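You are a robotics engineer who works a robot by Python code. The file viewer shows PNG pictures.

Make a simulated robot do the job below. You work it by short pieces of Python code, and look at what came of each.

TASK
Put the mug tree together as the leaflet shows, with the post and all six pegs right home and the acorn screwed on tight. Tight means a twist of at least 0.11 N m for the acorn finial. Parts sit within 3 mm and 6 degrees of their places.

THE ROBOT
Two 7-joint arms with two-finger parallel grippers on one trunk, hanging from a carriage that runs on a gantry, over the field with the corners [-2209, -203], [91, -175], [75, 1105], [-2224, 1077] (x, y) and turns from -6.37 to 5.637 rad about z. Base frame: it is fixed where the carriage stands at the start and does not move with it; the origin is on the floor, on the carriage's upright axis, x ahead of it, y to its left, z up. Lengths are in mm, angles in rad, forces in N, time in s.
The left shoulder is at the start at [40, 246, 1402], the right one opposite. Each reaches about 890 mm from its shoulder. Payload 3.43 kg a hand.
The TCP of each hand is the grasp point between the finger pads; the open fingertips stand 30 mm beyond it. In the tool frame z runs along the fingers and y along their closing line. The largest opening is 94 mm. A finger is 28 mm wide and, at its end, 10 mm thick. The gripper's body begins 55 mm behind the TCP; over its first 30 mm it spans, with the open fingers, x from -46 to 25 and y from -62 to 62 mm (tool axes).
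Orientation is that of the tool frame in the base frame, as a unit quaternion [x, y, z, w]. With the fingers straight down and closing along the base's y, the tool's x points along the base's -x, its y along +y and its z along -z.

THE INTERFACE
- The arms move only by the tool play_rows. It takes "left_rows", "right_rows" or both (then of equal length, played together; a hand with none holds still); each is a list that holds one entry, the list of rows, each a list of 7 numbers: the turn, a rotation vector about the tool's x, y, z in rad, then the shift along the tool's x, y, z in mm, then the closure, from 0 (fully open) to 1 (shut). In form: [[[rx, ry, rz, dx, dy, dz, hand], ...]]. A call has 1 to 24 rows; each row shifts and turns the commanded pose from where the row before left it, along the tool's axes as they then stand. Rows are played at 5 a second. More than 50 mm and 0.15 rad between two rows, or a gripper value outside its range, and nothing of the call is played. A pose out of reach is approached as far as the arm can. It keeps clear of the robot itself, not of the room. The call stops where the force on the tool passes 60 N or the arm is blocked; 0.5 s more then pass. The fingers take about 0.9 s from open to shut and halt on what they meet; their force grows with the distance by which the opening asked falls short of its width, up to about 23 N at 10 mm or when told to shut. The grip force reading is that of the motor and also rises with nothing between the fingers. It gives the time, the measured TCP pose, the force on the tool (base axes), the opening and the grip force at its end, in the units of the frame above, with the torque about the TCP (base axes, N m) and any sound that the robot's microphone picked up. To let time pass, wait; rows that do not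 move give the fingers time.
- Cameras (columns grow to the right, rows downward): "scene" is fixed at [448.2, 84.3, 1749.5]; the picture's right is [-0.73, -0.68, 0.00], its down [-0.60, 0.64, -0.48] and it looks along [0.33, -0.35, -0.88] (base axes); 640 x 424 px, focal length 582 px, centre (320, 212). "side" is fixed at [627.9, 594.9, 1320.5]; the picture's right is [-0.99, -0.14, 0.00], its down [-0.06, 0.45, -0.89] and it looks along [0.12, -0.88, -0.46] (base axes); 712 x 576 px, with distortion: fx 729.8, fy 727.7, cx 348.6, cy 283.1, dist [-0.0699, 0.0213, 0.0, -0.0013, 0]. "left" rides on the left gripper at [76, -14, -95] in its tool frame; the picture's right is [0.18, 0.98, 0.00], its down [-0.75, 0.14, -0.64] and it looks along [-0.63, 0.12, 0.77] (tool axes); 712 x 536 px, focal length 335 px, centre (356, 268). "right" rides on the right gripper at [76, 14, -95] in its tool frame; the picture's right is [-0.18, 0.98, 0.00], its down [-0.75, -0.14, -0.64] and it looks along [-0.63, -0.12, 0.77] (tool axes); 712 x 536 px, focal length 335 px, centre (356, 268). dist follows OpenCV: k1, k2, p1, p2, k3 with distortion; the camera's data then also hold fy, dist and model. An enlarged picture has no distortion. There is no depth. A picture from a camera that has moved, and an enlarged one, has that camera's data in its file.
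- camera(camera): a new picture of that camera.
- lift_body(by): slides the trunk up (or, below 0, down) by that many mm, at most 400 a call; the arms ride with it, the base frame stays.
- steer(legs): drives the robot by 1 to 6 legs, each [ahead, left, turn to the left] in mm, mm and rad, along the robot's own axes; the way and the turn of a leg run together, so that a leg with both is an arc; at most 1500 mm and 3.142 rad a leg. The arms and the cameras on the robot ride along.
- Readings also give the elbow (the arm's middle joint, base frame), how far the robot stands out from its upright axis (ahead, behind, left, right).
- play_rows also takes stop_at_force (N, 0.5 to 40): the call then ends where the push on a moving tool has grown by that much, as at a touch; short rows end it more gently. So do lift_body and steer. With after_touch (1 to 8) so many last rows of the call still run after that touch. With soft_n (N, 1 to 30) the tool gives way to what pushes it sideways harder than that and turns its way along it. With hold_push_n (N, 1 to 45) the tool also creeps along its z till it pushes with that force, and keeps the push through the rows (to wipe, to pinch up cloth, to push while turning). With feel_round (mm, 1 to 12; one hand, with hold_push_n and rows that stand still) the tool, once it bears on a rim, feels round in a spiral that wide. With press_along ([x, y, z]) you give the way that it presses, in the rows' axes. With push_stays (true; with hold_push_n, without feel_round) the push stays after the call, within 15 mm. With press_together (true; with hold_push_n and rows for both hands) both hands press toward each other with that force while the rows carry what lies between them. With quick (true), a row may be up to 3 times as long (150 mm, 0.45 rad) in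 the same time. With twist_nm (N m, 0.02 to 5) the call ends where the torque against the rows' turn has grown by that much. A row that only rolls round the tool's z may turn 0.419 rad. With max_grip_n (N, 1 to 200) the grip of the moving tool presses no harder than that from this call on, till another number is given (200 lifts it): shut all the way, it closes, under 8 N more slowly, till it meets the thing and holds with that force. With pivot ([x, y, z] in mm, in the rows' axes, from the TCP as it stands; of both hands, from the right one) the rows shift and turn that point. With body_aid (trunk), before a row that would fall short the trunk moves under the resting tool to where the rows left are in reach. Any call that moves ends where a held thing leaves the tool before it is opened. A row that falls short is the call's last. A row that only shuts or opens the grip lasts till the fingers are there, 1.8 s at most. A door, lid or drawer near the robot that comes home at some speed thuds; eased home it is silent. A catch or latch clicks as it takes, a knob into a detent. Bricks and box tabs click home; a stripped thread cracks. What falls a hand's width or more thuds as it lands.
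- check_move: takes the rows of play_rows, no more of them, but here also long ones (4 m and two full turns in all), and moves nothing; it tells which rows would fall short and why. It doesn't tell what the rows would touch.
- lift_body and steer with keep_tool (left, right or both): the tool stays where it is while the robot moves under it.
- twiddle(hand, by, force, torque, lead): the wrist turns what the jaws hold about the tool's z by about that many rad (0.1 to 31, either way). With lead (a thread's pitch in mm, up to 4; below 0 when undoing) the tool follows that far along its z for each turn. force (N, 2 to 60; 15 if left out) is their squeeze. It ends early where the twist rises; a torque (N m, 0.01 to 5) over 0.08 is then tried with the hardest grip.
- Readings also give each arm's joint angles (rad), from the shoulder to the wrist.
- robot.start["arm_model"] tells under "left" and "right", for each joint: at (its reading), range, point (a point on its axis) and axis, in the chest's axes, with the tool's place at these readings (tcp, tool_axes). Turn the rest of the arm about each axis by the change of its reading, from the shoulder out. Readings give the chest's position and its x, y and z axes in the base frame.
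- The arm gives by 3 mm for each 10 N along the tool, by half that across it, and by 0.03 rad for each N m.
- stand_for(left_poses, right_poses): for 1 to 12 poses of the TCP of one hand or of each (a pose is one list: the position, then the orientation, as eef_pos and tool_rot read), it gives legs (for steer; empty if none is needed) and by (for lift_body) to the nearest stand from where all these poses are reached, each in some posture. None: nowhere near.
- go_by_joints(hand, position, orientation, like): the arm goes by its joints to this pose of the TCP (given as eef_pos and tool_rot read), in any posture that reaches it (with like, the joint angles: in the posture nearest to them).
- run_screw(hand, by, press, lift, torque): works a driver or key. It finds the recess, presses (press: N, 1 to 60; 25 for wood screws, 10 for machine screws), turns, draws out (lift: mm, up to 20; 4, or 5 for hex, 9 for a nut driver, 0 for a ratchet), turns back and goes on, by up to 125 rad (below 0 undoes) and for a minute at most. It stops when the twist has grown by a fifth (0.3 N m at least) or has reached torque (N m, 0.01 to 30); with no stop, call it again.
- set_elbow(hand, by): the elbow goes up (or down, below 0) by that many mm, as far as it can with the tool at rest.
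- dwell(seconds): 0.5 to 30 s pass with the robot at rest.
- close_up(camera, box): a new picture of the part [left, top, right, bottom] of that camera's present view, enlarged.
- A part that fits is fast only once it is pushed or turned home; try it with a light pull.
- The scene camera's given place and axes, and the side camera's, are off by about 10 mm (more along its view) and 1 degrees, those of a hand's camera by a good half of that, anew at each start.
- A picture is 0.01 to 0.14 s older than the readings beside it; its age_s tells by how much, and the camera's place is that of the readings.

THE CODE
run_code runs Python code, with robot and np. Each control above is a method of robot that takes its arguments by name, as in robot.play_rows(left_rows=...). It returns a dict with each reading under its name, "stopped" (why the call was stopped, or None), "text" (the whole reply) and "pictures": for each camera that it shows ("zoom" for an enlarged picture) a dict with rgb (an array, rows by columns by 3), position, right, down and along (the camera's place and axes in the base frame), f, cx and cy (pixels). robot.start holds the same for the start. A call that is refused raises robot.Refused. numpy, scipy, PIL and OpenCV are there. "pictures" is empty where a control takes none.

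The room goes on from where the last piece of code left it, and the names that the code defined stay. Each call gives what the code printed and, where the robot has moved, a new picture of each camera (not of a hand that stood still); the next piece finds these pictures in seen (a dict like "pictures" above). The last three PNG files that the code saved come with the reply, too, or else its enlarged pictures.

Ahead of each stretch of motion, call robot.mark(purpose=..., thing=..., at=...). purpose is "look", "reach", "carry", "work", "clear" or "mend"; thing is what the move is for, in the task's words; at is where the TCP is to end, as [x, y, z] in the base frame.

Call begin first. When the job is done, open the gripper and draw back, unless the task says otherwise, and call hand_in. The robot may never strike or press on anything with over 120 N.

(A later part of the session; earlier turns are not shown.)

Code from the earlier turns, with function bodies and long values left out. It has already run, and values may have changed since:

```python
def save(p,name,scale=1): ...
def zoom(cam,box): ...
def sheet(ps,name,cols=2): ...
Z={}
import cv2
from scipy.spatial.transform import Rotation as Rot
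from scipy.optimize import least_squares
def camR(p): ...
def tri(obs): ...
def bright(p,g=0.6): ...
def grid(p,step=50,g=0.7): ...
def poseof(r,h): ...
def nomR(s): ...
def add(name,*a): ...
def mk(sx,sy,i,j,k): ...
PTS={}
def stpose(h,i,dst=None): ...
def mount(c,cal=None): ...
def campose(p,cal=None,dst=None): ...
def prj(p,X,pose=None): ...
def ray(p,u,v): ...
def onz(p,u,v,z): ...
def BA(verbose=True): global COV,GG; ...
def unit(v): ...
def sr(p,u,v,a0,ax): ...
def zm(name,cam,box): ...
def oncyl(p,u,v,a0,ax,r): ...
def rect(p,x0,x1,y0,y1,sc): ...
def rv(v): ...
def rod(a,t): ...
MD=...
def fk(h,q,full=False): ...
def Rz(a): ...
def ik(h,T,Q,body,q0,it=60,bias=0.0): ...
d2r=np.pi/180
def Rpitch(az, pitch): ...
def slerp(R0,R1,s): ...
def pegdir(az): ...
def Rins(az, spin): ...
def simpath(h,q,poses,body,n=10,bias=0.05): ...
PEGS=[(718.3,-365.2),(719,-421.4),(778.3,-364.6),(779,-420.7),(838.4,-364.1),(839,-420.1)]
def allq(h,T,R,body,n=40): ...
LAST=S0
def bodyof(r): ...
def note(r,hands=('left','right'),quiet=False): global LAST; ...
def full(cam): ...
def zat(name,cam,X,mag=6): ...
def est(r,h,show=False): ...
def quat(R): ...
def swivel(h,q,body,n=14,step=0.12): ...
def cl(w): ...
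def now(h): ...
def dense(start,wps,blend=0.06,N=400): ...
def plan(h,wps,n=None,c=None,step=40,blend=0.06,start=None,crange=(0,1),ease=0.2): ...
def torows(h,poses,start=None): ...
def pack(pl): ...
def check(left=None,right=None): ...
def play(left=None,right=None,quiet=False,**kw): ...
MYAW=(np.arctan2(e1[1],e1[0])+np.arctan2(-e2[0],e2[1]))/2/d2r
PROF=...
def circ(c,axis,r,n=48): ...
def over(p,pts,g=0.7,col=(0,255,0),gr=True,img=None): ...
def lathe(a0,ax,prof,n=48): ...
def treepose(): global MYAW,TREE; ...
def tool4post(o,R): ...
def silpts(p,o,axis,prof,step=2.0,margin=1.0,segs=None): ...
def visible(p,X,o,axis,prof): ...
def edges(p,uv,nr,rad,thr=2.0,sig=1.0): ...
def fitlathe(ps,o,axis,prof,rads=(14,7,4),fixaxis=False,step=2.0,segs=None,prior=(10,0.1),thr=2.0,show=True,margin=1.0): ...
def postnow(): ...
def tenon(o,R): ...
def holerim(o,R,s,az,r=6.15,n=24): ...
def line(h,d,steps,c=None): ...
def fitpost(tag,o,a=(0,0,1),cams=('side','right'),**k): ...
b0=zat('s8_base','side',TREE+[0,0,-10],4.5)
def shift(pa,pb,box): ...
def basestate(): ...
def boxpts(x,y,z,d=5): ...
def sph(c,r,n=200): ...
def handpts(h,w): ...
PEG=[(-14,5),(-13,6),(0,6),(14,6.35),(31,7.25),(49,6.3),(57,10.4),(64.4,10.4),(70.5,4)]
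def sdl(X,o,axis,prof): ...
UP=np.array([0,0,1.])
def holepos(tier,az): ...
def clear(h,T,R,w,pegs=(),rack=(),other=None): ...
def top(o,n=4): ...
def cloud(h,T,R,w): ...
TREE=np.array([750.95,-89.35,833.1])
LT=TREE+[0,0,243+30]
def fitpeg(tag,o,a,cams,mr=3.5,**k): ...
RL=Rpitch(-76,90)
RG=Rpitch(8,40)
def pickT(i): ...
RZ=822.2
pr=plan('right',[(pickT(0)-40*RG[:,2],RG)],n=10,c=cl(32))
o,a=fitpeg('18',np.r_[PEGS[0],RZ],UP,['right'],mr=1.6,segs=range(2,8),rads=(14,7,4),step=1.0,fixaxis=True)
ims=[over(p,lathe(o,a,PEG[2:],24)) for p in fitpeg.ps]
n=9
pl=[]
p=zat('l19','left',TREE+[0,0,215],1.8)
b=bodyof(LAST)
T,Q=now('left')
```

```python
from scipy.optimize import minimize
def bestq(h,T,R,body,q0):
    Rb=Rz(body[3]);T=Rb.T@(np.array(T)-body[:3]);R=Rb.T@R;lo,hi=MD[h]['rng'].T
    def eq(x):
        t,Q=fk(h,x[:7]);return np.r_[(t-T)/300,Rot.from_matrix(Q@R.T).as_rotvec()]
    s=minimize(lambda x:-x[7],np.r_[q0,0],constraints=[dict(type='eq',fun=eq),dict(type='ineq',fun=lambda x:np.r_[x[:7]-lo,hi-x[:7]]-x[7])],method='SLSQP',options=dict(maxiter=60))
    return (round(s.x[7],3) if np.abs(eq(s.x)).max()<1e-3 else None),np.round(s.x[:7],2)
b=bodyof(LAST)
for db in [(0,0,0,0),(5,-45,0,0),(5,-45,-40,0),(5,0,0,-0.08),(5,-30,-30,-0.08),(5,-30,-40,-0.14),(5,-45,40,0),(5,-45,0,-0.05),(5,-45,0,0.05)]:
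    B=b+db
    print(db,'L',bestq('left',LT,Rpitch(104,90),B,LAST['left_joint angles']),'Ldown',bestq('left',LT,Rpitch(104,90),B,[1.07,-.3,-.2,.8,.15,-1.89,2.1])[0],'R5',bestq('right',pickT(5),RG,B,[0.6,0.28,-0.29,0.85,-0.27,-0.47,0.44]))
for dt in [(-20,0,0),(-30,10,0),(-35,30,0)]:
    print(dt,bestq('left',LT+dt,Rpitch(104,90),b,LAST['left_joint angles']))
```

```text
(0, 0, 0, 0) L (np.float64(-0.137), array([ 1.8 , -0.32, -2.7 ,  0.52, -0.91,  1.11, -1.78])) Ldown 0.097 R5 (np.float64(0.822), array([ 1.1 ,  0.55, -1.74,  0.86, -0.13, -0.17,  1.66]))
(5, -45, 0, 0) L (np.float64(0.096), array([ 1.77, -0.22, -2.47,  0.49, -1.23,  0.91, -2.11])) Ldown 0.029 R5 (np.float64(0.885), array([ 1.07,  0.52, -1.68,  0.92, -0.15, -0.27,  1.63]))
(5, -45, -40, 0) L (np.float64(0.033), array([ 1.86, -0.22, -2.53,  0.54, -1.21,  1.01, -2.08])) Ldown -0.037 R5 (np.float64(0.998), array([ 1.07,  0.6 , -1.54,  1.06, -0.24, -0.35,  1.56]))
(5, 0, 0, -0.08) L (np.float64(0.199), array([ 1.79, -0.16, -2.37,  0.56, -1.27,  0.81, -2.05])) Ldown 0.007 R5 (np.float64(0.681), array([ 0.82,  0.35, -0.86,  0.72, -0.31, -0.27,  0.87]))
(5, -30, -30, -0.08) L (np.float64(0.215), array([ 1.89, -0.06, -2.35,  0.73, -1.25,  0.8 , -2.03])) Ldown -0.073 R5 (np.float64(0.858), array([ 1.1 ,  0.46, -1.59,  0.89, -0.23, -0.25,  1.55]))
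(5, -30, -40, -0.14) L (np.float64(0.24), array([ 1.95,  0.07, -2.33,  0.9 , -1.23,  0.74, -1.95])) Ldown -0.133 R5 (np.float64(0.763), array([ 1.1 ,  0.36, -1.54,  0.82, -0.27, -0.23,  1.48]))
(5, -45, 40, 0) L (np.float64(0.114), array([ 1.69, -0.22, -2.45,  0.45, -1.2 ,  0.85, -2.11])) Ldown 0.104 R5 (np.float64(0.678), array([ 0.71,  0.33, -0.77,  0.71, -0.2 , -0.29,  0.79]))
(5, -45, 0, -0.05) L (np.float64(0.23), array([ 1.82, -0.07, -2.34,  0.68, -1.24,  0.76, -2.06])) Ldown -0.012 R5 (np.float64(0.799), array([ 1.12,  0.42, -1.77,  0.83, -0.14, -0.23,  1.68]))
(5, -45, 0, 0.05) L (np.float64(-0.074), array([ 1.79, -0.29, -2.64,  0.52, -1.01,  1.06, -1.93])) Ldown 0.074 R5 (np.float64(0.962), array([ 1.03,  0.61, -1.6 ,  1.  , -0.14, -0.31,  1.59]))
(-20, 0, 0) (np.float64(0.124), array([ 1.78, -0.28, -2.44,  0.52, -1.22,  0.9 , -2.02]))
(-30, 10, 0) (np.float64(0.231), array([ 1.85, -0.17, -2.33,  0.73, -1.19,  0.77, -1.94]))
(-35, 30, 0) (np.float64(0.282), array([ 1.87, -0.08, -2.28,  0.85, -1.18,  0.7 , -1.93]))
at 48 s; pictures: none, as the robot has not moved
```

```python
add('C','r19_c',456.5,308.5);add('E','r19_c',429.5,107);add('D','r19_d',266,336);add('J','r19_p',260,275);add('H','r19_p',285,290);add('acorn','r19_p',596,311)
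robot.mark(purpose='reach',thing='post',at=LT.tolist())
r=note(robot.steer(legs=[[3,-18,-0.115]],keep_tool='both'))
T,Q=now('left');print(Q)
RL=Rpitch(104,90)
check(plan('left',[(LT+[0,0,-8],RL)],n=4)+[(LT,Rz(a*d2r)@RL,1) for a in list(range(20,181,20))+list(range(160,-1,-20))])
b=bodyof(LAST);print(bestq('left',LT,RL,b,LAST['left_joint angles']),bestq('right',pickT(5),RG,b,[0.6,0.28,-0.29,0.85,-0.27,-0.47,0.44]))
BA(False);print({n:PTS[n] for n in ['A','C','D','E','acorn']})
b=np.r_[PEGS[0],RZ]
print([sr(Z['r19_p'],u,v,b,UP) for u,v in [(292,53),(368,45),(302,140),(381,130),(310,222),(402,225),(410,345),(335,355),(314,398),(446,385),(448,425),(316,445),(410,465),(365,477),(385,475)]])
```

```text
left [ 749.2  -89.3 1116. ] d eef/fk/cam [ 0.6 -0.3 -0.1] [-0.6 -0.2  0.2] [-0.1  0.5 -0.1] rot mrad [ 0.1  0.  -0.3] [-0.4  0.5  0.2]
   F [-0.4, -0.8, -0.3] M [-0.01, 0.01, -0.02] w 43.0 g 0.0 q [1.826, 0.065, -2.128, 0.798, -1.302, 0.559, -1.78] elb [481.4, 60.6, 1403.5]
right [ 672.4 -369.6  892.4] d eef/fk/cam [ 0.5 -0.6  0.2] [-0.5  0.5  0.5] [ 0.   0.  -0.7] rot mrad [ 0.6 -0.5 -0.3] [-0.5  1.   0.5]
   F [0.5, 0.4, -0.6] M [-0.03, 0.03, -0.04] w 31.9 g 0.0 q [0.136, 0.07, -0.143, 1.562, -0.223, -0.799, 0.15] elb [169.6, -414.3, 1006.7]
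t 50.1 stopped None | [] body [  82.9   -137.2   1337.1     -0.116] out [734.0, 94.0, 327.0, 322.0]
[[ 0.475 -0.88   0.029]
 [-0.879 -0.476 -0.037]
 [ 0.046 -0.008 -0.999]]
check: every row is in reach
(np.float64(0.244), array([ 1.84, -0.02, -2.32,  0.74, -1.22,  0.73, -1.99])) (np.float64(0.572), array([ 0.78,  0.17, -0.52,  0.61, -0.29, -0.34,  0.49]))
scene [10.284  0.16   1.049] [ 0.709 -0.074 -0.309] sd [0.898 0.914 0.848] [0.058 0.061 0.042]
side [ 0.95  -1.042 -7.579] [ 0.151  0.018 -0.09 ] sd [0.647 0.755 0.857] [0.041 0.053 0.054]
left [  6.311  -1.598 -10.35 ] [-1.063  0.508 -0.18 ] sd [0.161 0.406 0.466] [0.076 0.061 0.047]
right [-3.229  0.126 -2.013] [ 0.589  0.191 -0.619] sd [0.174 0.38  0.445] [0.063 0.051 0.037]
g [ 24.554  39.225  21.524 -64.903  13.731  47.657  28.842   7.52   63.108 -49.249  56.171  29.461] cost 101.54040210238512 323 sd A [0.613 0.462 0.569] sd L [0.486 0.431 0.548]
{'A': array([ 860.948, -347.792,  821.34 ]), 'C': array([ 687.966, -342.856,  821.306]), 'D': array([ 689.108, -442.681,  821.32 ]), 'E': array([ 688.032, -342.83 ,  799.468]), 'acorn': array([ 908.8  , -273.314,  841.413])}
[(-0.1, 5.7), (0.5, -6.5), (14.0, 6.0), (14.3, -6.7), (27.2, 6.4), (29.8, -8.0), (48.9, -6.7), (48.8, 5.3), (55.2, 9.5), (56.0, -11.4), (62.3, -10.9), (62.6, 10.2), (67.8, -4.1), (68.7, 3.2), (68.8, 0.0)]
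at 50 s; pictures: scene, side
```

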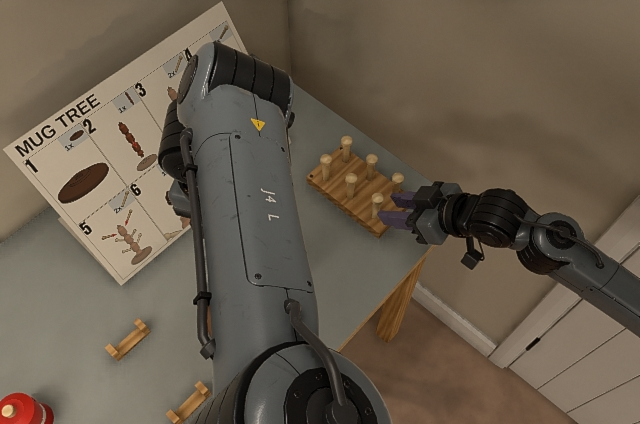

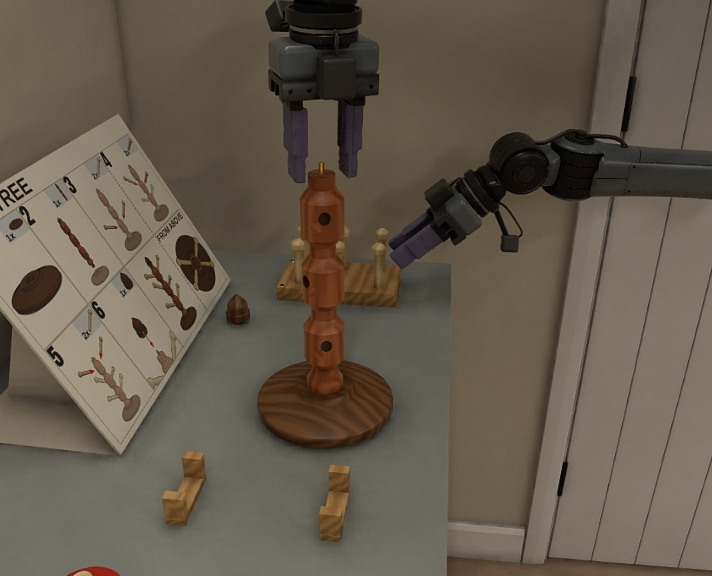

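```python
PEG=[(-14,5),(-13,6),(0,6.05),(14,6.3),(29.5,7.2),(48.9,6.1),(56,10.4),(63.2,10.5),(69.3,4)]
def pegfix(i,tag):
    b=np.r_[PEGS[i],RZ];p=zat('r'+tag,'right',b+[0,0,36],3.2)
    o,a=fitlathe([p],b,UP,PEG,segs=range(2,8),rads=(14,7,4),step=1.0,fixaxis=True)
    d=o-b;v=unit((b+[0,0,30])-campose(p)[0]);d=d-0.8*(d@v)*v;print('peg offset used',d);return d,over(p,lathe(o,a,PEG[2:],24))
d,im=pegfix(0,'20')
Tg=pickT(0)+np.clip(d,-1.5,1.5)
pl=plan('left',[(LT+[0,0,2],RL)],n=5,c=cl(38));pr=plan('right',[(Tg,RG)],n=5)+[(Tg,RG,1.0)]
robot.mark(purpose='reach',thing='peg',at=Tg.tolist())
r=play(pl,pr)
print(now('left')[1])
p=zat('l21','left',TREE+[0,0,215],1.8);o1,a1=fitlathe([p],TREE,UP,PROF,fixaxis=True,prior=(1,0.1))
zat('s21','side',TREE+[0,0,250],6);zat('r21_p','right',np.r_[PEGS[0],RZ+25],2)
sheet([im,grid(Z['r21_p']),over(p,lathe(TREE,UP,PROF,24)),grid(Z['s21'])],'a.png')
```

```text
fit [ 720.22 -364.07  822.65] [-0.  0.  1.] n [113] med px 0.60 moved [2.   0.81 0.45]
peg offset used [0.547 0.712 0.817]
left [ 751.2  -89.2 1108.3] d eef/fk/cam [-0.2  0.2  0.5] [-0.5  0.1  0.1] [ 0.7 -0.3 -0.5] rot mrad [ 0.9 -0.5 -0.1] [-1.3 -0.7 -0.8]
   F [0.3, 0.0, -0.8] M [0.01, 0.01, -0.04] w 37.1 g 0.0 q [1.824, -0.016, -2.271, 0.719, -1.274, 0.686, -2.032] elb [478.5, 33.3, 1402.1]
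right [ 704.7 -366.5  867.6] d eef/fk/cam [-0.1 -0.8  0.1] [-0.9 -0.3  0.7] [ 1.   1.1 -0.8] rot mrad [-0.2 -1.3 -0.7] [-0.   0.8  0.8]
   F [1.9, 1.1, 0.2] M [0.06, -0.02, 0.02] w 12.3 g 23.4 q [0.232, 0.054, -0.164, 1.372, -0.19, -0.705, 0.124] elb [199.0, -415.7, 1014.4]
t 52.1 stopped None | ["left joints allow a turn about the tool's z of: [1.222, -5.236]", "right joints allow a turn about the tool's z of: [0.698, -5.236]"] body [  82.9   -137.2   1337.      -0.116] out [722.0, 94.0, 316.0, 317.0]
[[ 0.241 -0.97   0.004]
 [-0.97  -0.241  0.001]
 [ 0.    -0.004 -1.   ]]
fit [750.4  -87.96 833.1 ] [ 0. -0.  1.] n [116] med px 0.55 moved [-0.55  1.39  0.  ]
at 52 s; pictures: scene, right, left, side, a.png
```

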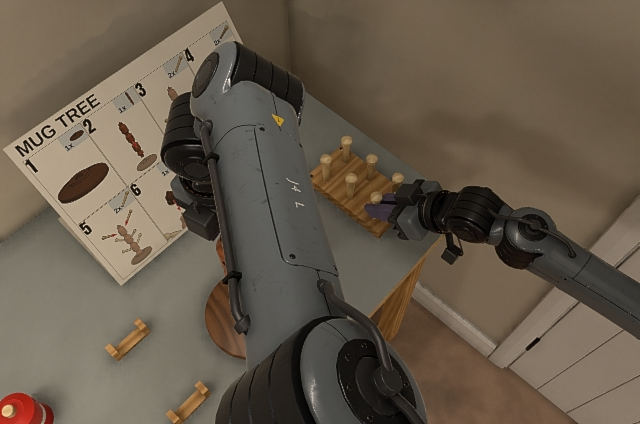

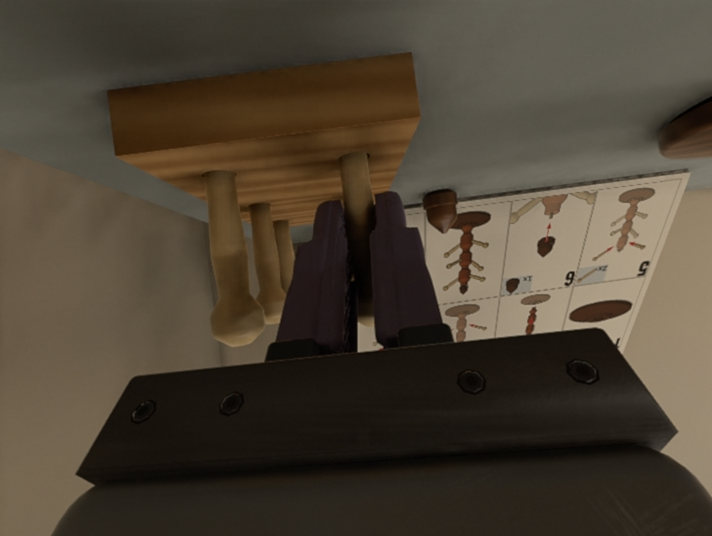

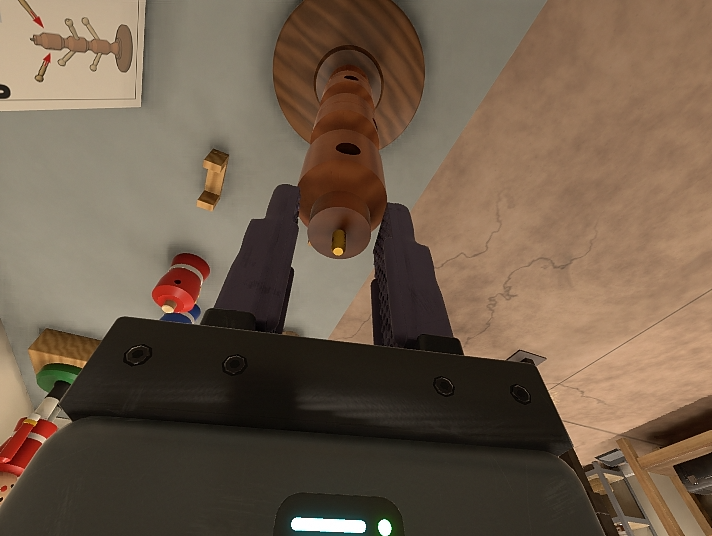

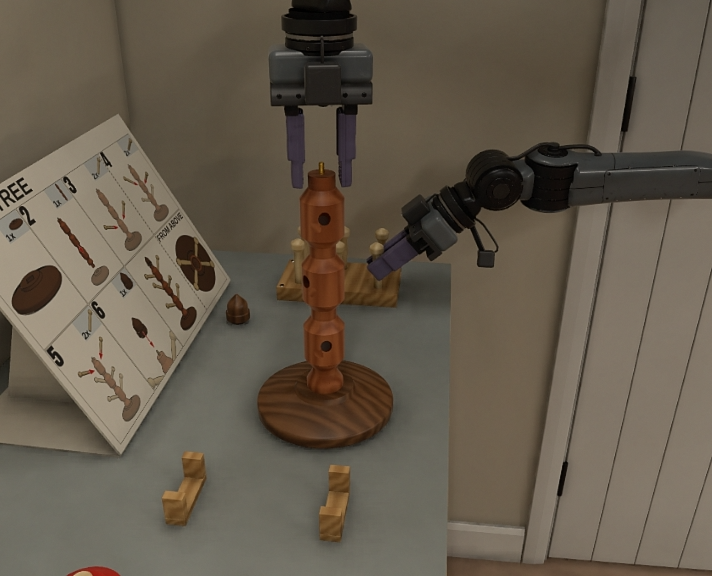

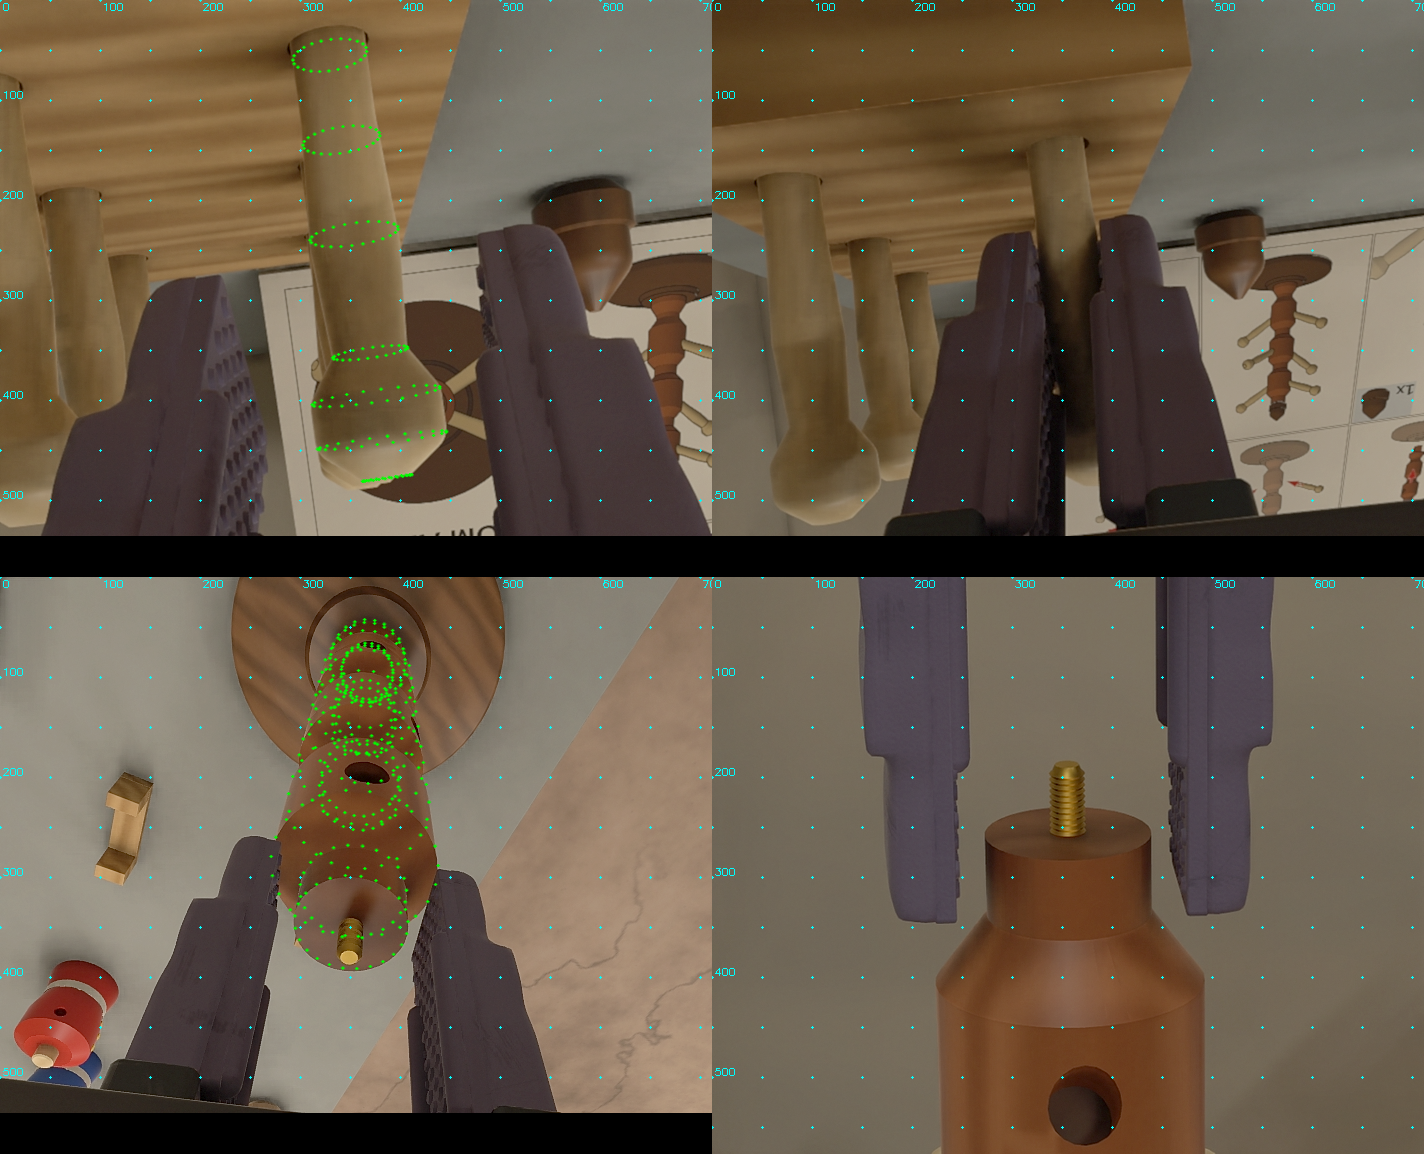

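```python
Tr,Qr=now('right');G_t=Qr.T@(np.r_[PEGS[0],RZ]-Tr);G_a=Qr.T@UP;print('peg in tool',G_t,G_a)
Tl=now('left')[0]+[-0.6,0.6,-2.5]
pl=plan('left',[(Tl,RL)],n=2,c=cl(33))+[(Tl,RL,1.0)]*4
pr=plan('right',[(Tr+[0,0,22],Qr),(Tr+[0,8,45],Qr)],n=6)
robot.mark(purpose='carry',thing='peg',at=(Tr+[0,8,45]).tolist())
r=play(pl,pr)
Tr,Qr=now('right');o=Tr+Qr@G_t;a=Qr@G_a
zat('r22_t','right',o+0*a,5);zat('s22_p','side',o+25*a,7);zat('c22_p','scene',o+25*a,7)
sheet([over(Z[k],lathe(o,a,PEG,24)) for k in ['r22_t','s22_p','c22_p']]+[grid(Z['r22_t'])],'a.png')
print(basestate())
robot.mark(purpose='work',thing='post',at=LT.tolist())
r=play(line('left',[0,0,-1],[2,4,6,8,9,10,10,10,10]),stop_at_force=38);print(r.get('left_mean force'),basestate())
```

```text
peg in tool [26.011 -0.476 39.57 ] [-0.766  0.003 -0.642]
left [ 750.7  -88.7 1105.6] d eef/fk/cam [ 0.7 -0.4 -0.7] [-0.6  0.   0.3] [-0.1  0.4  0.3] rot mrad [-0.6 -0.4  0.8] [ 0.3 -0.5 -1.7]
   F [0.5, 0.3, 2.2] M [0.08, -0.11, -0.03] w 27.2 g 23.1 q [1.82, -0.01, -2.265, 0.724, -1.271, 0.682, -2.03] elb [480.4, 36.1, 1401.6]
right [ 704.2 -358.2  913.3] d eef/fk/cam [ 0.5 -0.5  0.2] [-0.6  0.5 -0. ] [ 0.2 -0.  -0.2] rot mrad [ 0.4 -0.3 -1.3] [-0.1  0.4  1.6]
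   F [0.6, 0.9, -0.2] M [-0.03, 0.0, -0.04] w 12.5 g 22.8 q [0.232, 0.045, -0.166, 1.497, -0.202, -0.833, 0.147] elb [197.9, -410.2, 1013.9]
t 53.8 stopped None | ["left joints allow a turn about the tool's z of: [1.222, -5.236]", "right joints allow a turn about the tool's z of: [0.524, -5.236]"] body [  82.9   -137.2   1337.1     -0.116] out [721.0, 94.0, 316.0, 313.0]
((np.float32(2.05), np.float32(-0.14), 0.93), (np.float32(2.47), np.float32(-0.31), 0.79))
left [ 753.1  -88.9 1105.9] d eef/fk/cam [ 1.   0.5 -1. ] [-1.4 -1.2  1.5] [ 0.4  0.7 -0.5] rot mrad [-1.5 -0.4 -1.3] [1.  0.2 0.3]
   F [-1.2, -0.2, 19.8] M [0.03, 0.11, 0.0] w 27.3 g 23.0 q [1.817, -0.012, -2.269, 0.716, -1.265, 0.691, -2.032] elb [477.8, 35.2, 1402.5]
right [ 705.3 -358.2  913.9] d eef/fk/cam [ 0.2 -0.2 -0.8] [-1.1  0.1  1. ] [ 0.9  0.1 -0.3] rot mrad [ 0.2 -0.1 -0.1] [0.  0.1 0.7]
   F [0.6, -0.7, 0.2] M [0.01, 0.03, -0.01] w 12.5 g 22.6 q [0.232, 0.045, -0.166, 1.496, -0.204, -0.833, 0.147] elb [197.9, -410.2, 1013.9]
t 55.8 stopped None | ["left joints allow a turn about the tool's z of: [1.222, -5.236]"] body [  83.3   -137.9   1338.6     -0.116] out [724.0, 94.0, 316.0, 313.0]
[-1.76, -0.23, 19.99] ((np.float32(1.98), np.float32(-0.14), 0.93), (np.float32(1.71), np.float32(-0.83), 0.79))
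at 56 s; pictures: scene, right, left, side, a.png
```

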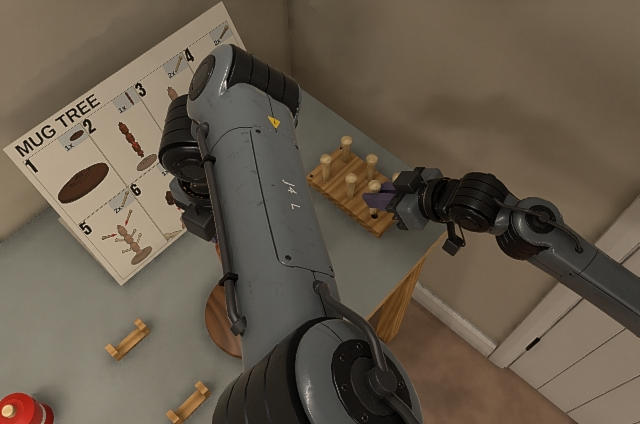

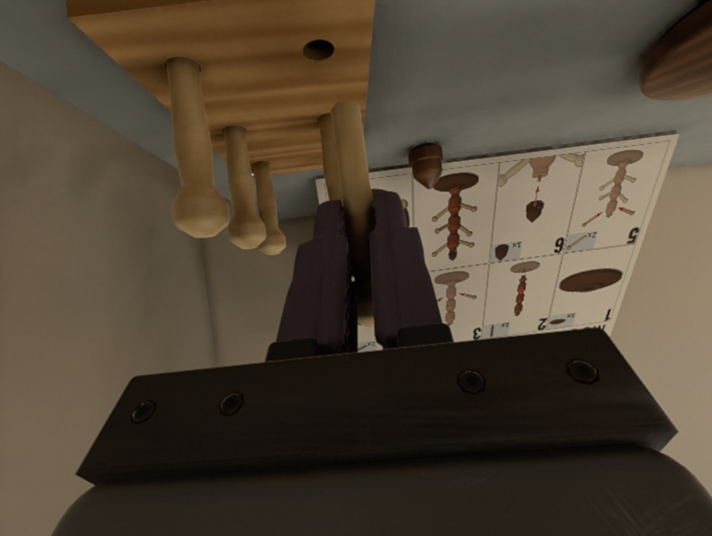

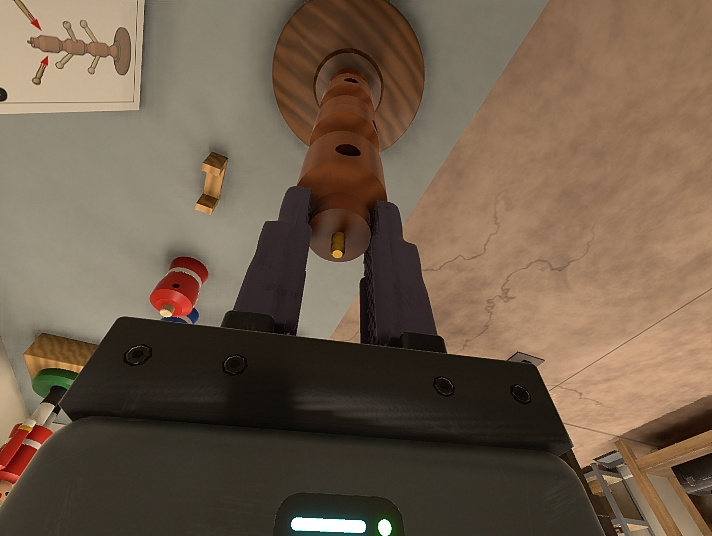

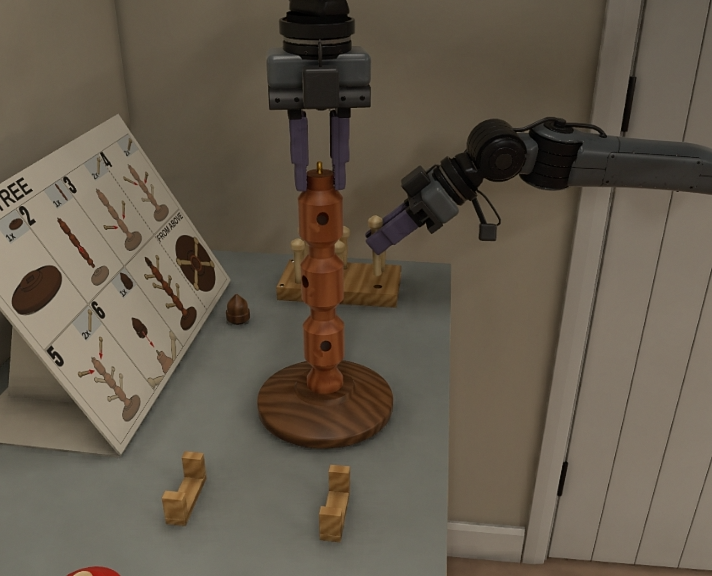

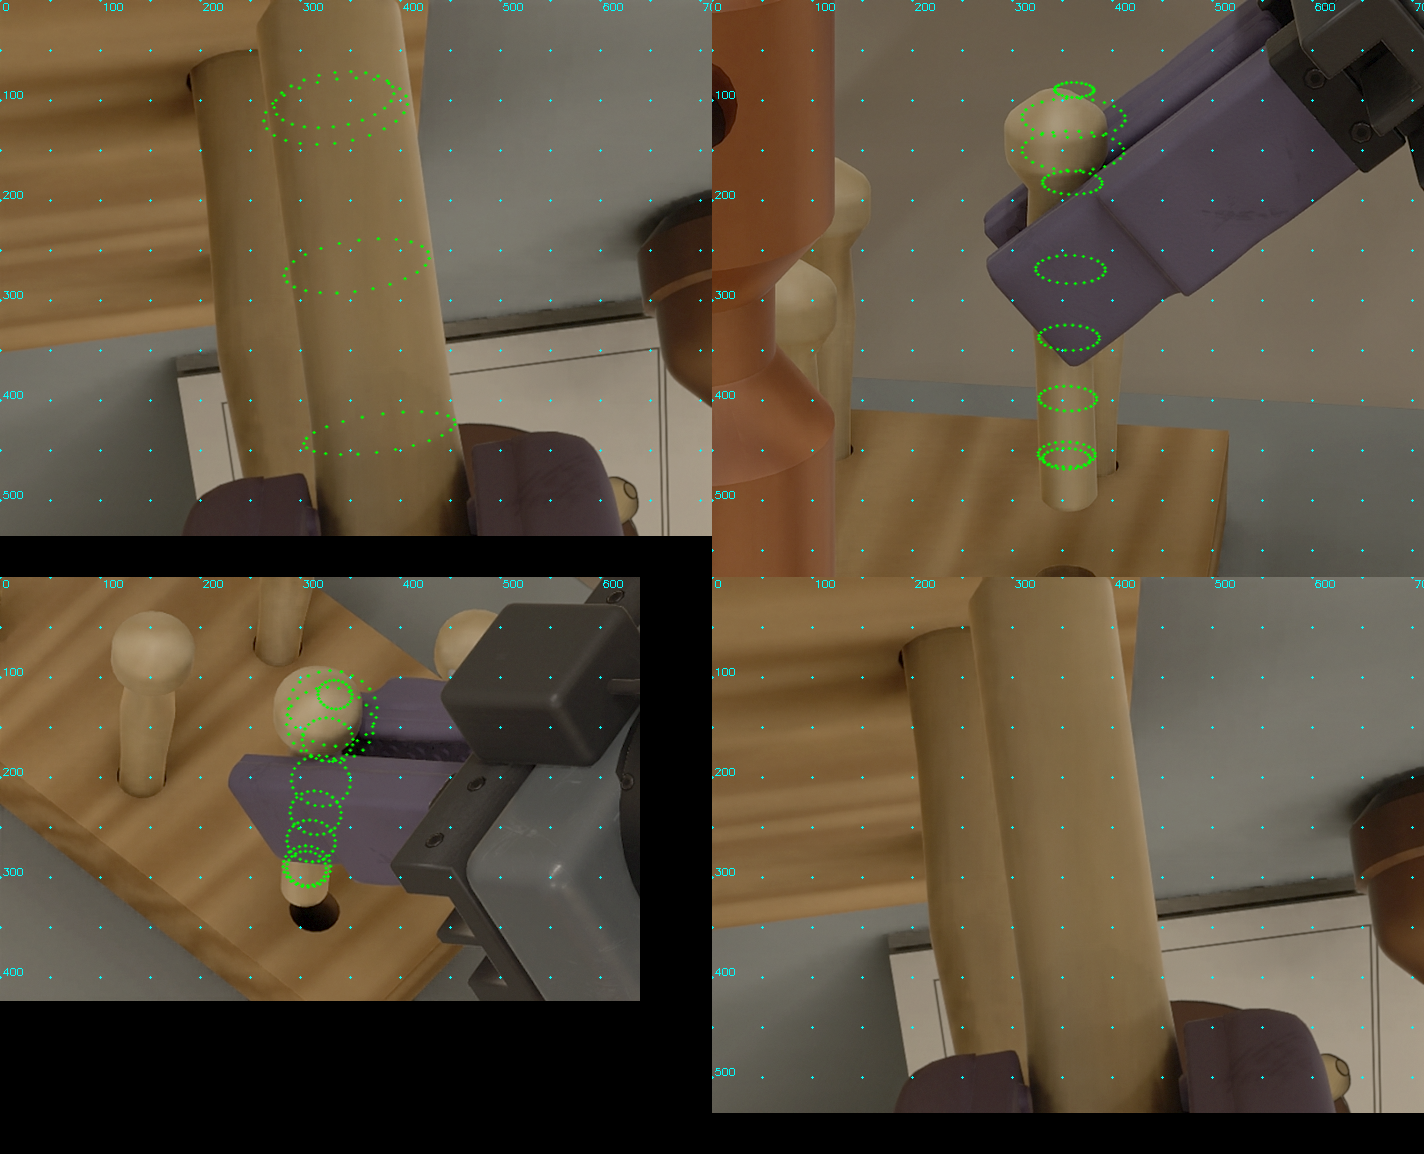

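```python
PEG=[(-22.5,4.6),(-21,6),(0,6.05),(14,6.3),(29.5,7.2),(48.9,6.1),(56,10.4),(63.2,10.5),(69.3,4)]
def occl(p,X,h,w):
    # True where the line of sight to X passes a finger or the body of hand h
    T,Q=stpose(h,p['st'][h]);C=Q.T@(campose(p)[0]-T);Y=(X-T)@Q;d=Y-C;out=np.zeros(len(X),bool)
    B=[((-14.5,14.5),sorted((sg*(w/2-0.7),sg*(w/2+t))),z) for sg in(1,-1) for t,z in[(11,(5,30.5)),(16,(-55,8))]]+[((-25,25),(-46,46),(-105,-55)),((-47,-25),(-22,22),(-100,-55))]
    for b in B:
        b=np.array(b,float);t0=(b[:,0]-C)/d;t1=(b[:,1]-C)/d;a=np.minimum(t0,t1).max(1);e=np.maximum(t0,t1).min(1);out|=(a<e)&(a<1)&(e>0)
    return out
_vis=visible
def visible(p,X,o,axis,prof):
    v=_vis(p,X,o,axis,prof)
    for h in ['left','right']: v&=~occl(p,X,h,LAST[h+'_grip_width'])
    return v
def measpeg(tag,o,a,cams=('side','scene','right')):
    ps=[]
    if 'right' in cams: ps.append(zat('r%s_t'%tag,'right',o-5*a,4.5))
    if 'side' in cams: ps.append(zat('s%s_p'%tag,'side',o+22*a,7))
    if 'scene' in cams: ps.append(zat('c%s_p'%tag,'scene',o+22*a,7))
    o,a=fitlathe(ps,o,a,PEG,rads=(16,10,6,4),step=1.0,margin=0.4)
    ims=[]
    for p,E,nr,ok in fitlathe.D:
        im=over(p,lathe(o,a,PEG,24))
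        for u,v in E[ok]: cv2.circle(im,(int(u),int(v)),1,(255,0,255),-1)
        ims.append(im)
    return o,a,ims
Tr,Qr=now('right');o=Tr+Qr@G_t+[0.5,0,-0.5];a=unit(Qr@G_a+[0.05,0,0])
o,a,ims=measpeg('23',o,a)
print('in tool',Qr.T@(o-Tr),Qr.T@a)
zat('r23_tip','right',o-20*a,9)
sheet(ims+[grid(Z['r23_tip'])],'a.png')
```

```text
fit [ 719.49 -356.11  868.86] [0.053 0.005 0.999] n [66, 109, 29] med px 0.67 moved [0.22 0.51 0.86]
in tool [25.233 -0.077 39.939] [-0.799 -0.    -0.601]
at 56 s; pictures: a.png
```

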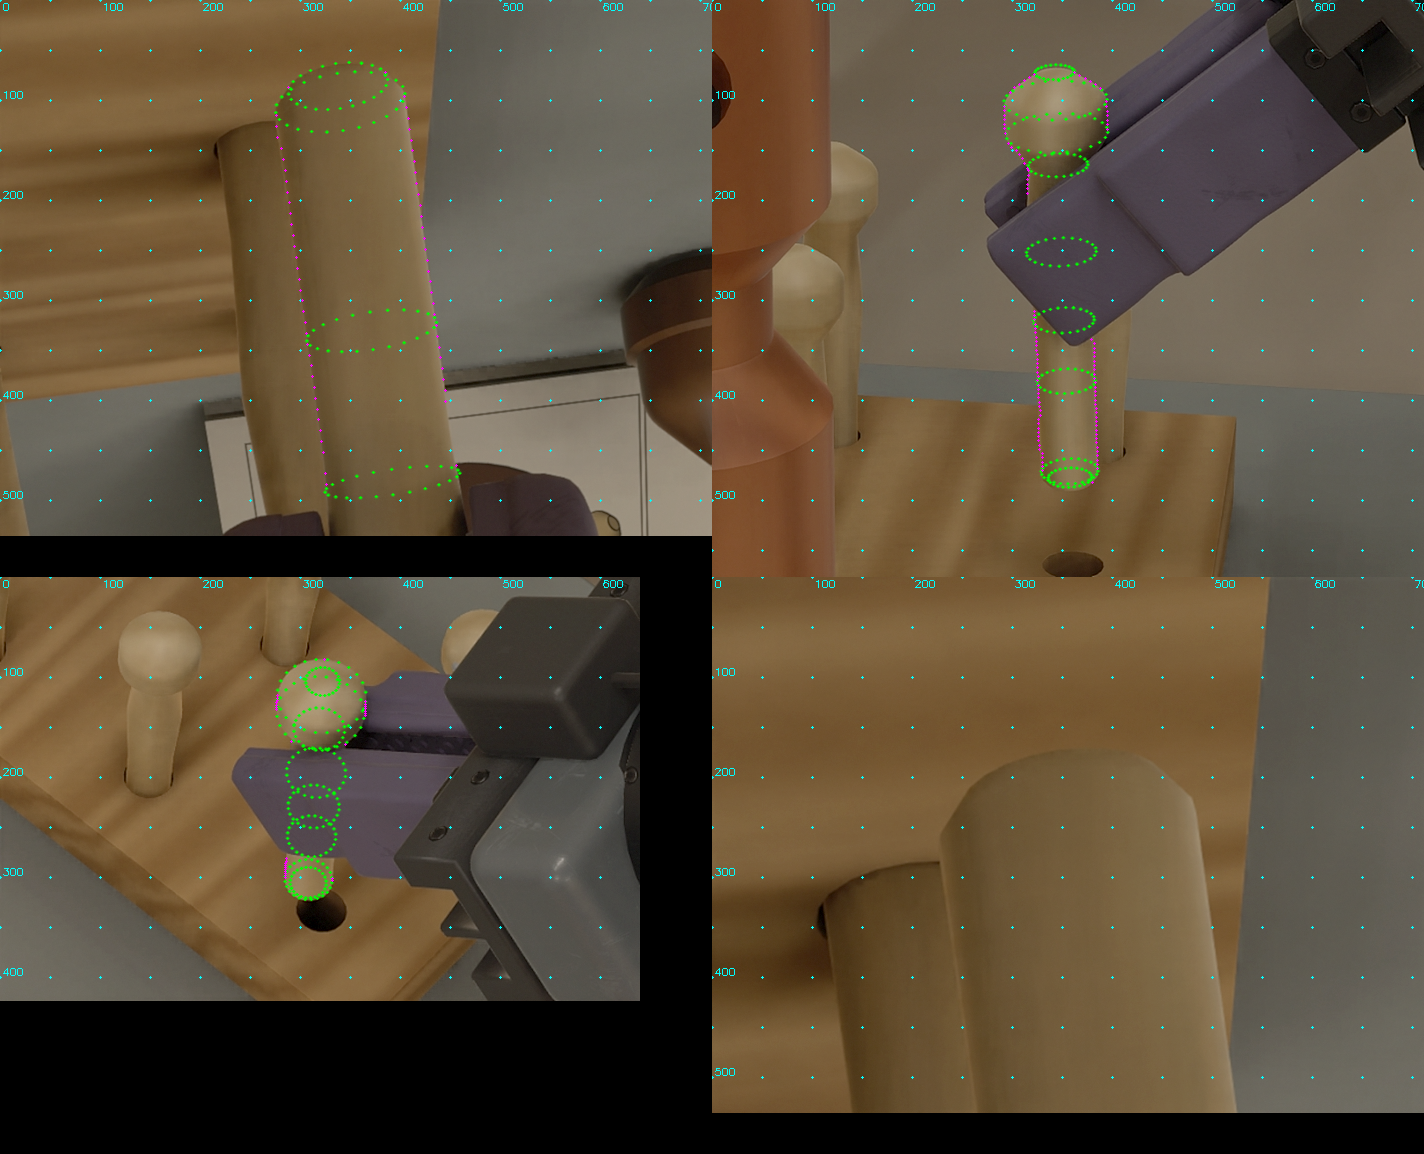

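```python
G_t=Qr.T@(o-Tr);G_a=Qr.T@a;G_t[1]=0
r=play(line('left',[0,0,-1],[3,6,8,8,8,8]),quiet=True);print('press',r['left_mean force'],basestate())
r=play(line('left',[0,0,1],[6,12,17,19.5,21,21,21,21]),quiet=True);bs=basestate();print('pull',r['left_mean force'],bs)
r=play(line('left',[0,0,1],[1,2,2,2,2]),quiet=True);bs=basestate();print('pull',r['left_mean force'],bs)
sheet([grid(b0),grid(Z['s_b'])],'a.png')
```

```text
t 57.0 stopped None | ["left joints allow a turn about the tool's z of: [1.222, -5.236]"] body [  86.1   -139.    1337.1     -0.116] out [726.0, 94.0, 316.0, 313.0]
press [-3.98, -0.61, 36.0] ((np.float32(1.89), np.float32(-0.13), 0.93), (np.float32(0.67), np.float32(-1.4), 0.78))
t 58.7 stopped None | ["left joints allow a turn about the tool's z of: [1.222, -5.236]"] body [  83.3   -137.9   1336.      -0.116] out [721.0, 94.0, 316.0, 314.0]
pull [0.29, -0.17, -1.9] ((np.float32(1.94), np.float32(-0.15), 0.93), (np.float32(3.43), np.float32(-9.91), 0.77))
t 59.8 stopped None | ["left joints allow a turn about the tool's z of: [1.222, -5.236]"] body [  83.3   -137.9   1336.1     -0.116] out [722.0, 94.0, 315.0, 314.0]
pull [0.28, 0.24, -2.14] ((np.float32(1.94), np.float32(-0.15), 0.93), (np.float32(3.5), np.float32(-15.82), 0.77))
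at 60 s; pictures: scene, left, side, a.png
```

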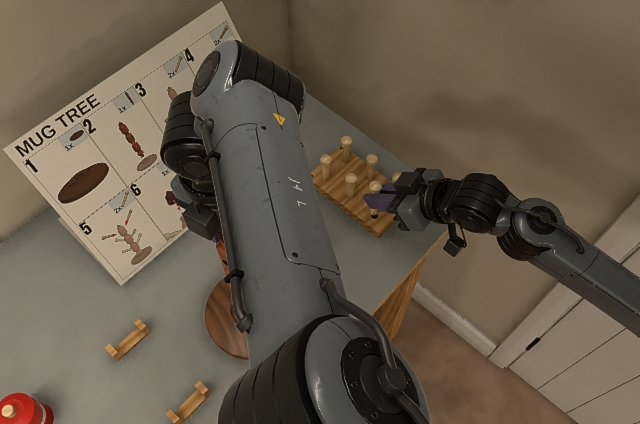

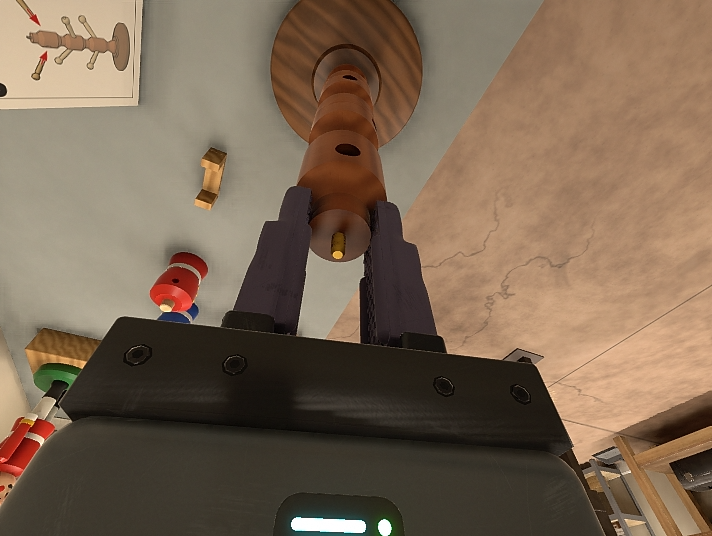

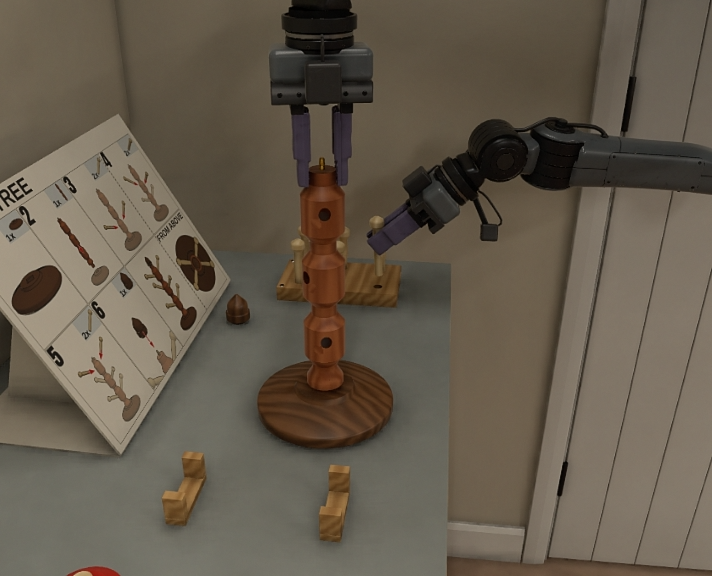

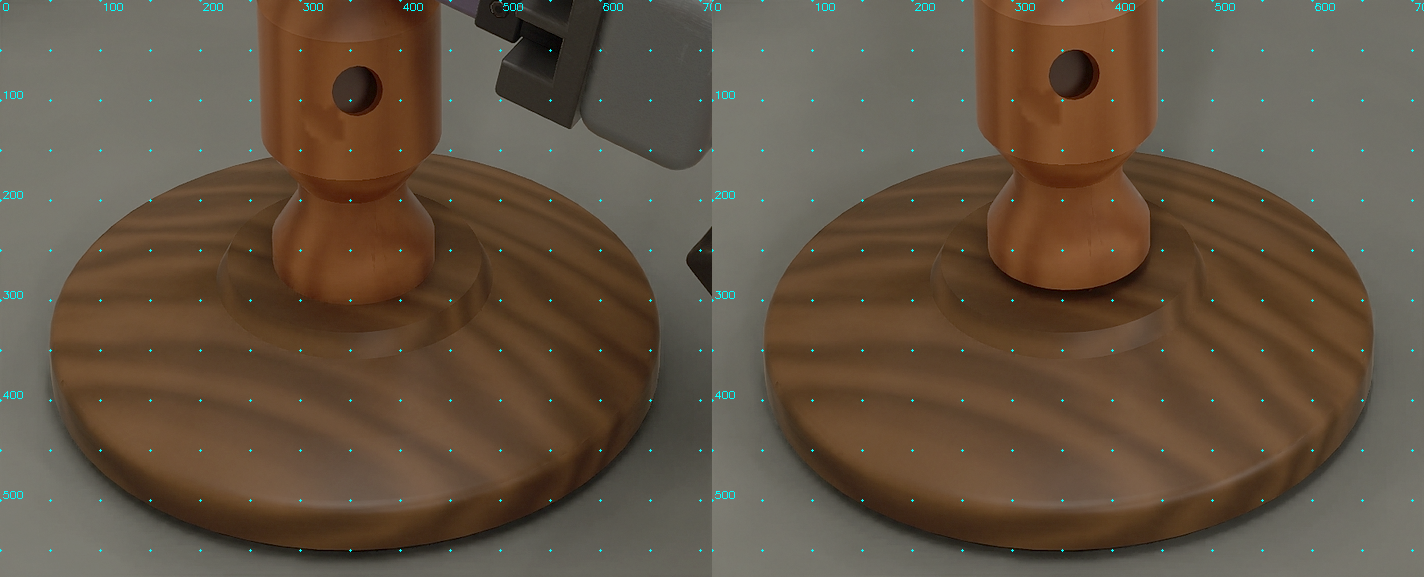

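```python
def tool4peg(mouth,az,gap,spin=0,dirv=None):
    # gap: distance of the peg's tip in front of the mouth (negative: inside)
    p=pegdir(az) if dirv is None else dirv;R=Rins(az,spin);a=R@G_a;k=np.cross(a,p);R=rv(unit(k)*np.arctan2(np.linalg.norm(k),a@p))@R
    return mouth+(gap+22.5)*p-R@G_t,R
T1,R1_=tool4peg(holepos(0,284.1),284.1,40)
Tr,Qr=now('right')
pr=plan('right',[((Tr+T1)/2+[0,0,15],slerp(Qr,R1_,0.4)),(T1,R1_)],step=38);print(len(pr),T1)
print([top(clear('right',t,R,13,rack=range(1,6)),1)[0] for t,R,c in pr])
Tl,Ql=now('left');pl=plan('left',[(Tl+[0,0,26],Ql)],n=5)
c=check(pl,pr)
if 'every row' in c['text']:
    robot.mark(purpose='mend',thing='post',at=(Tl+[0,0,26]).tolist())
    r=play(pl,pr)
    ps=[zat('s24_a','side',TREE+[0,0,40],4),zat('s24_b','side',TREE+[0,0,200],4),zat('r24_a','right',TREE+[0,0,60],1.5),zat('l24','left',TREE+[0,0,200],1.8)]
    o1,a1=fitlathe(ps,TREE+[0,0,31],UP,PROF);R=rv(np.cross(UP,a1))@Rz(MYAW*d2r)
    zat('r24_m','right',TREE+[0,0,8],4);zat('s24_m','side',TREE+[0,0,8],7)
    M=[np.array([TREE+Rz(MYAW*d2r)@[sx*11.65,sy*11.65,0] for sx in(1,-1) for sy in(1,-1)])]
    sheet([over(Z[k],lathe(o1,a1,PROF[:6],32)+tenon(o1,R)+M) for k in ['s24_m','r24_m','r24_a','l24']],'a.png')
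```

```text
11 [ 762.832 -205.334  951.729]
[('finger-rackpeg2', 35.5), ('finger-rackpeg2', 38.9), ('finger-rackpeg2', 51.2), ('finger-rackpeg2', 69.3), ('finger-rackpeg2', 84.0), ('finger-rackpeg2', 94.7), ('body-rackpeg2', 91.6), ('finger-post', 88.2), ('finger-post', 74.2), ('finger-post', 63.5), ('finger-post', 58.8)]
check: every row is in reach
left [ 751.   -88.9 1136.1] d eef/fk/cam [ 0.3 -0.6 -0.1] [ 0.2  1.  -0.3] [-0.5 -0.4  0.4] rot mrad [ 0.4 -0.8  1.5] [ 0.   0.4 -1.1]
   F [0.4, -0.6, -1.5] M [-0.06, 0.01, -0.03] w 27.2 g 23.4 q [1.868, -0.038, -2.313, 0.691, -1.307, 0.763, -2.059] elb [473.0, 29.8, 1416.5]
right [ 761.8 -205.4  951.1] d eef/fk/cam [-0.4 -0.1  0.1] [-0.4  0.4 -0.6] [ 0.8 -0.3  0.5] rot mrad [ 0.9  0.6 -0.6] [-0.6 -0.5 -0.7]
   F [-0.1, -0.7, 0.8] M [0.02, 0.0, -0.01] w 12.5 g 23.3 q [0.569, -0.216, 0.267, 0.874, -0.89, -0.471, 0.784] elb [306.4, -349.1, 1073.6]
t 62.5 stopped None | ["left joints allow a turn about the tool's z of: [1.222, -5.236]", "right joints allow a turn about the tool's z of: [0.524, -5.934]"] body [  83.    -137.9   1336.5     -0.116] out [722.0, 94.0, 314.0, 314.0]
fit [750.74 -87.89 864.45] [ 0.002 -0.006  1.   ] n [87, 133, 51, 108] med px 0.59 moved [-0.21  1.46  0.35]
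at 62 s; pictures: scene, right, left, side, a.png
```

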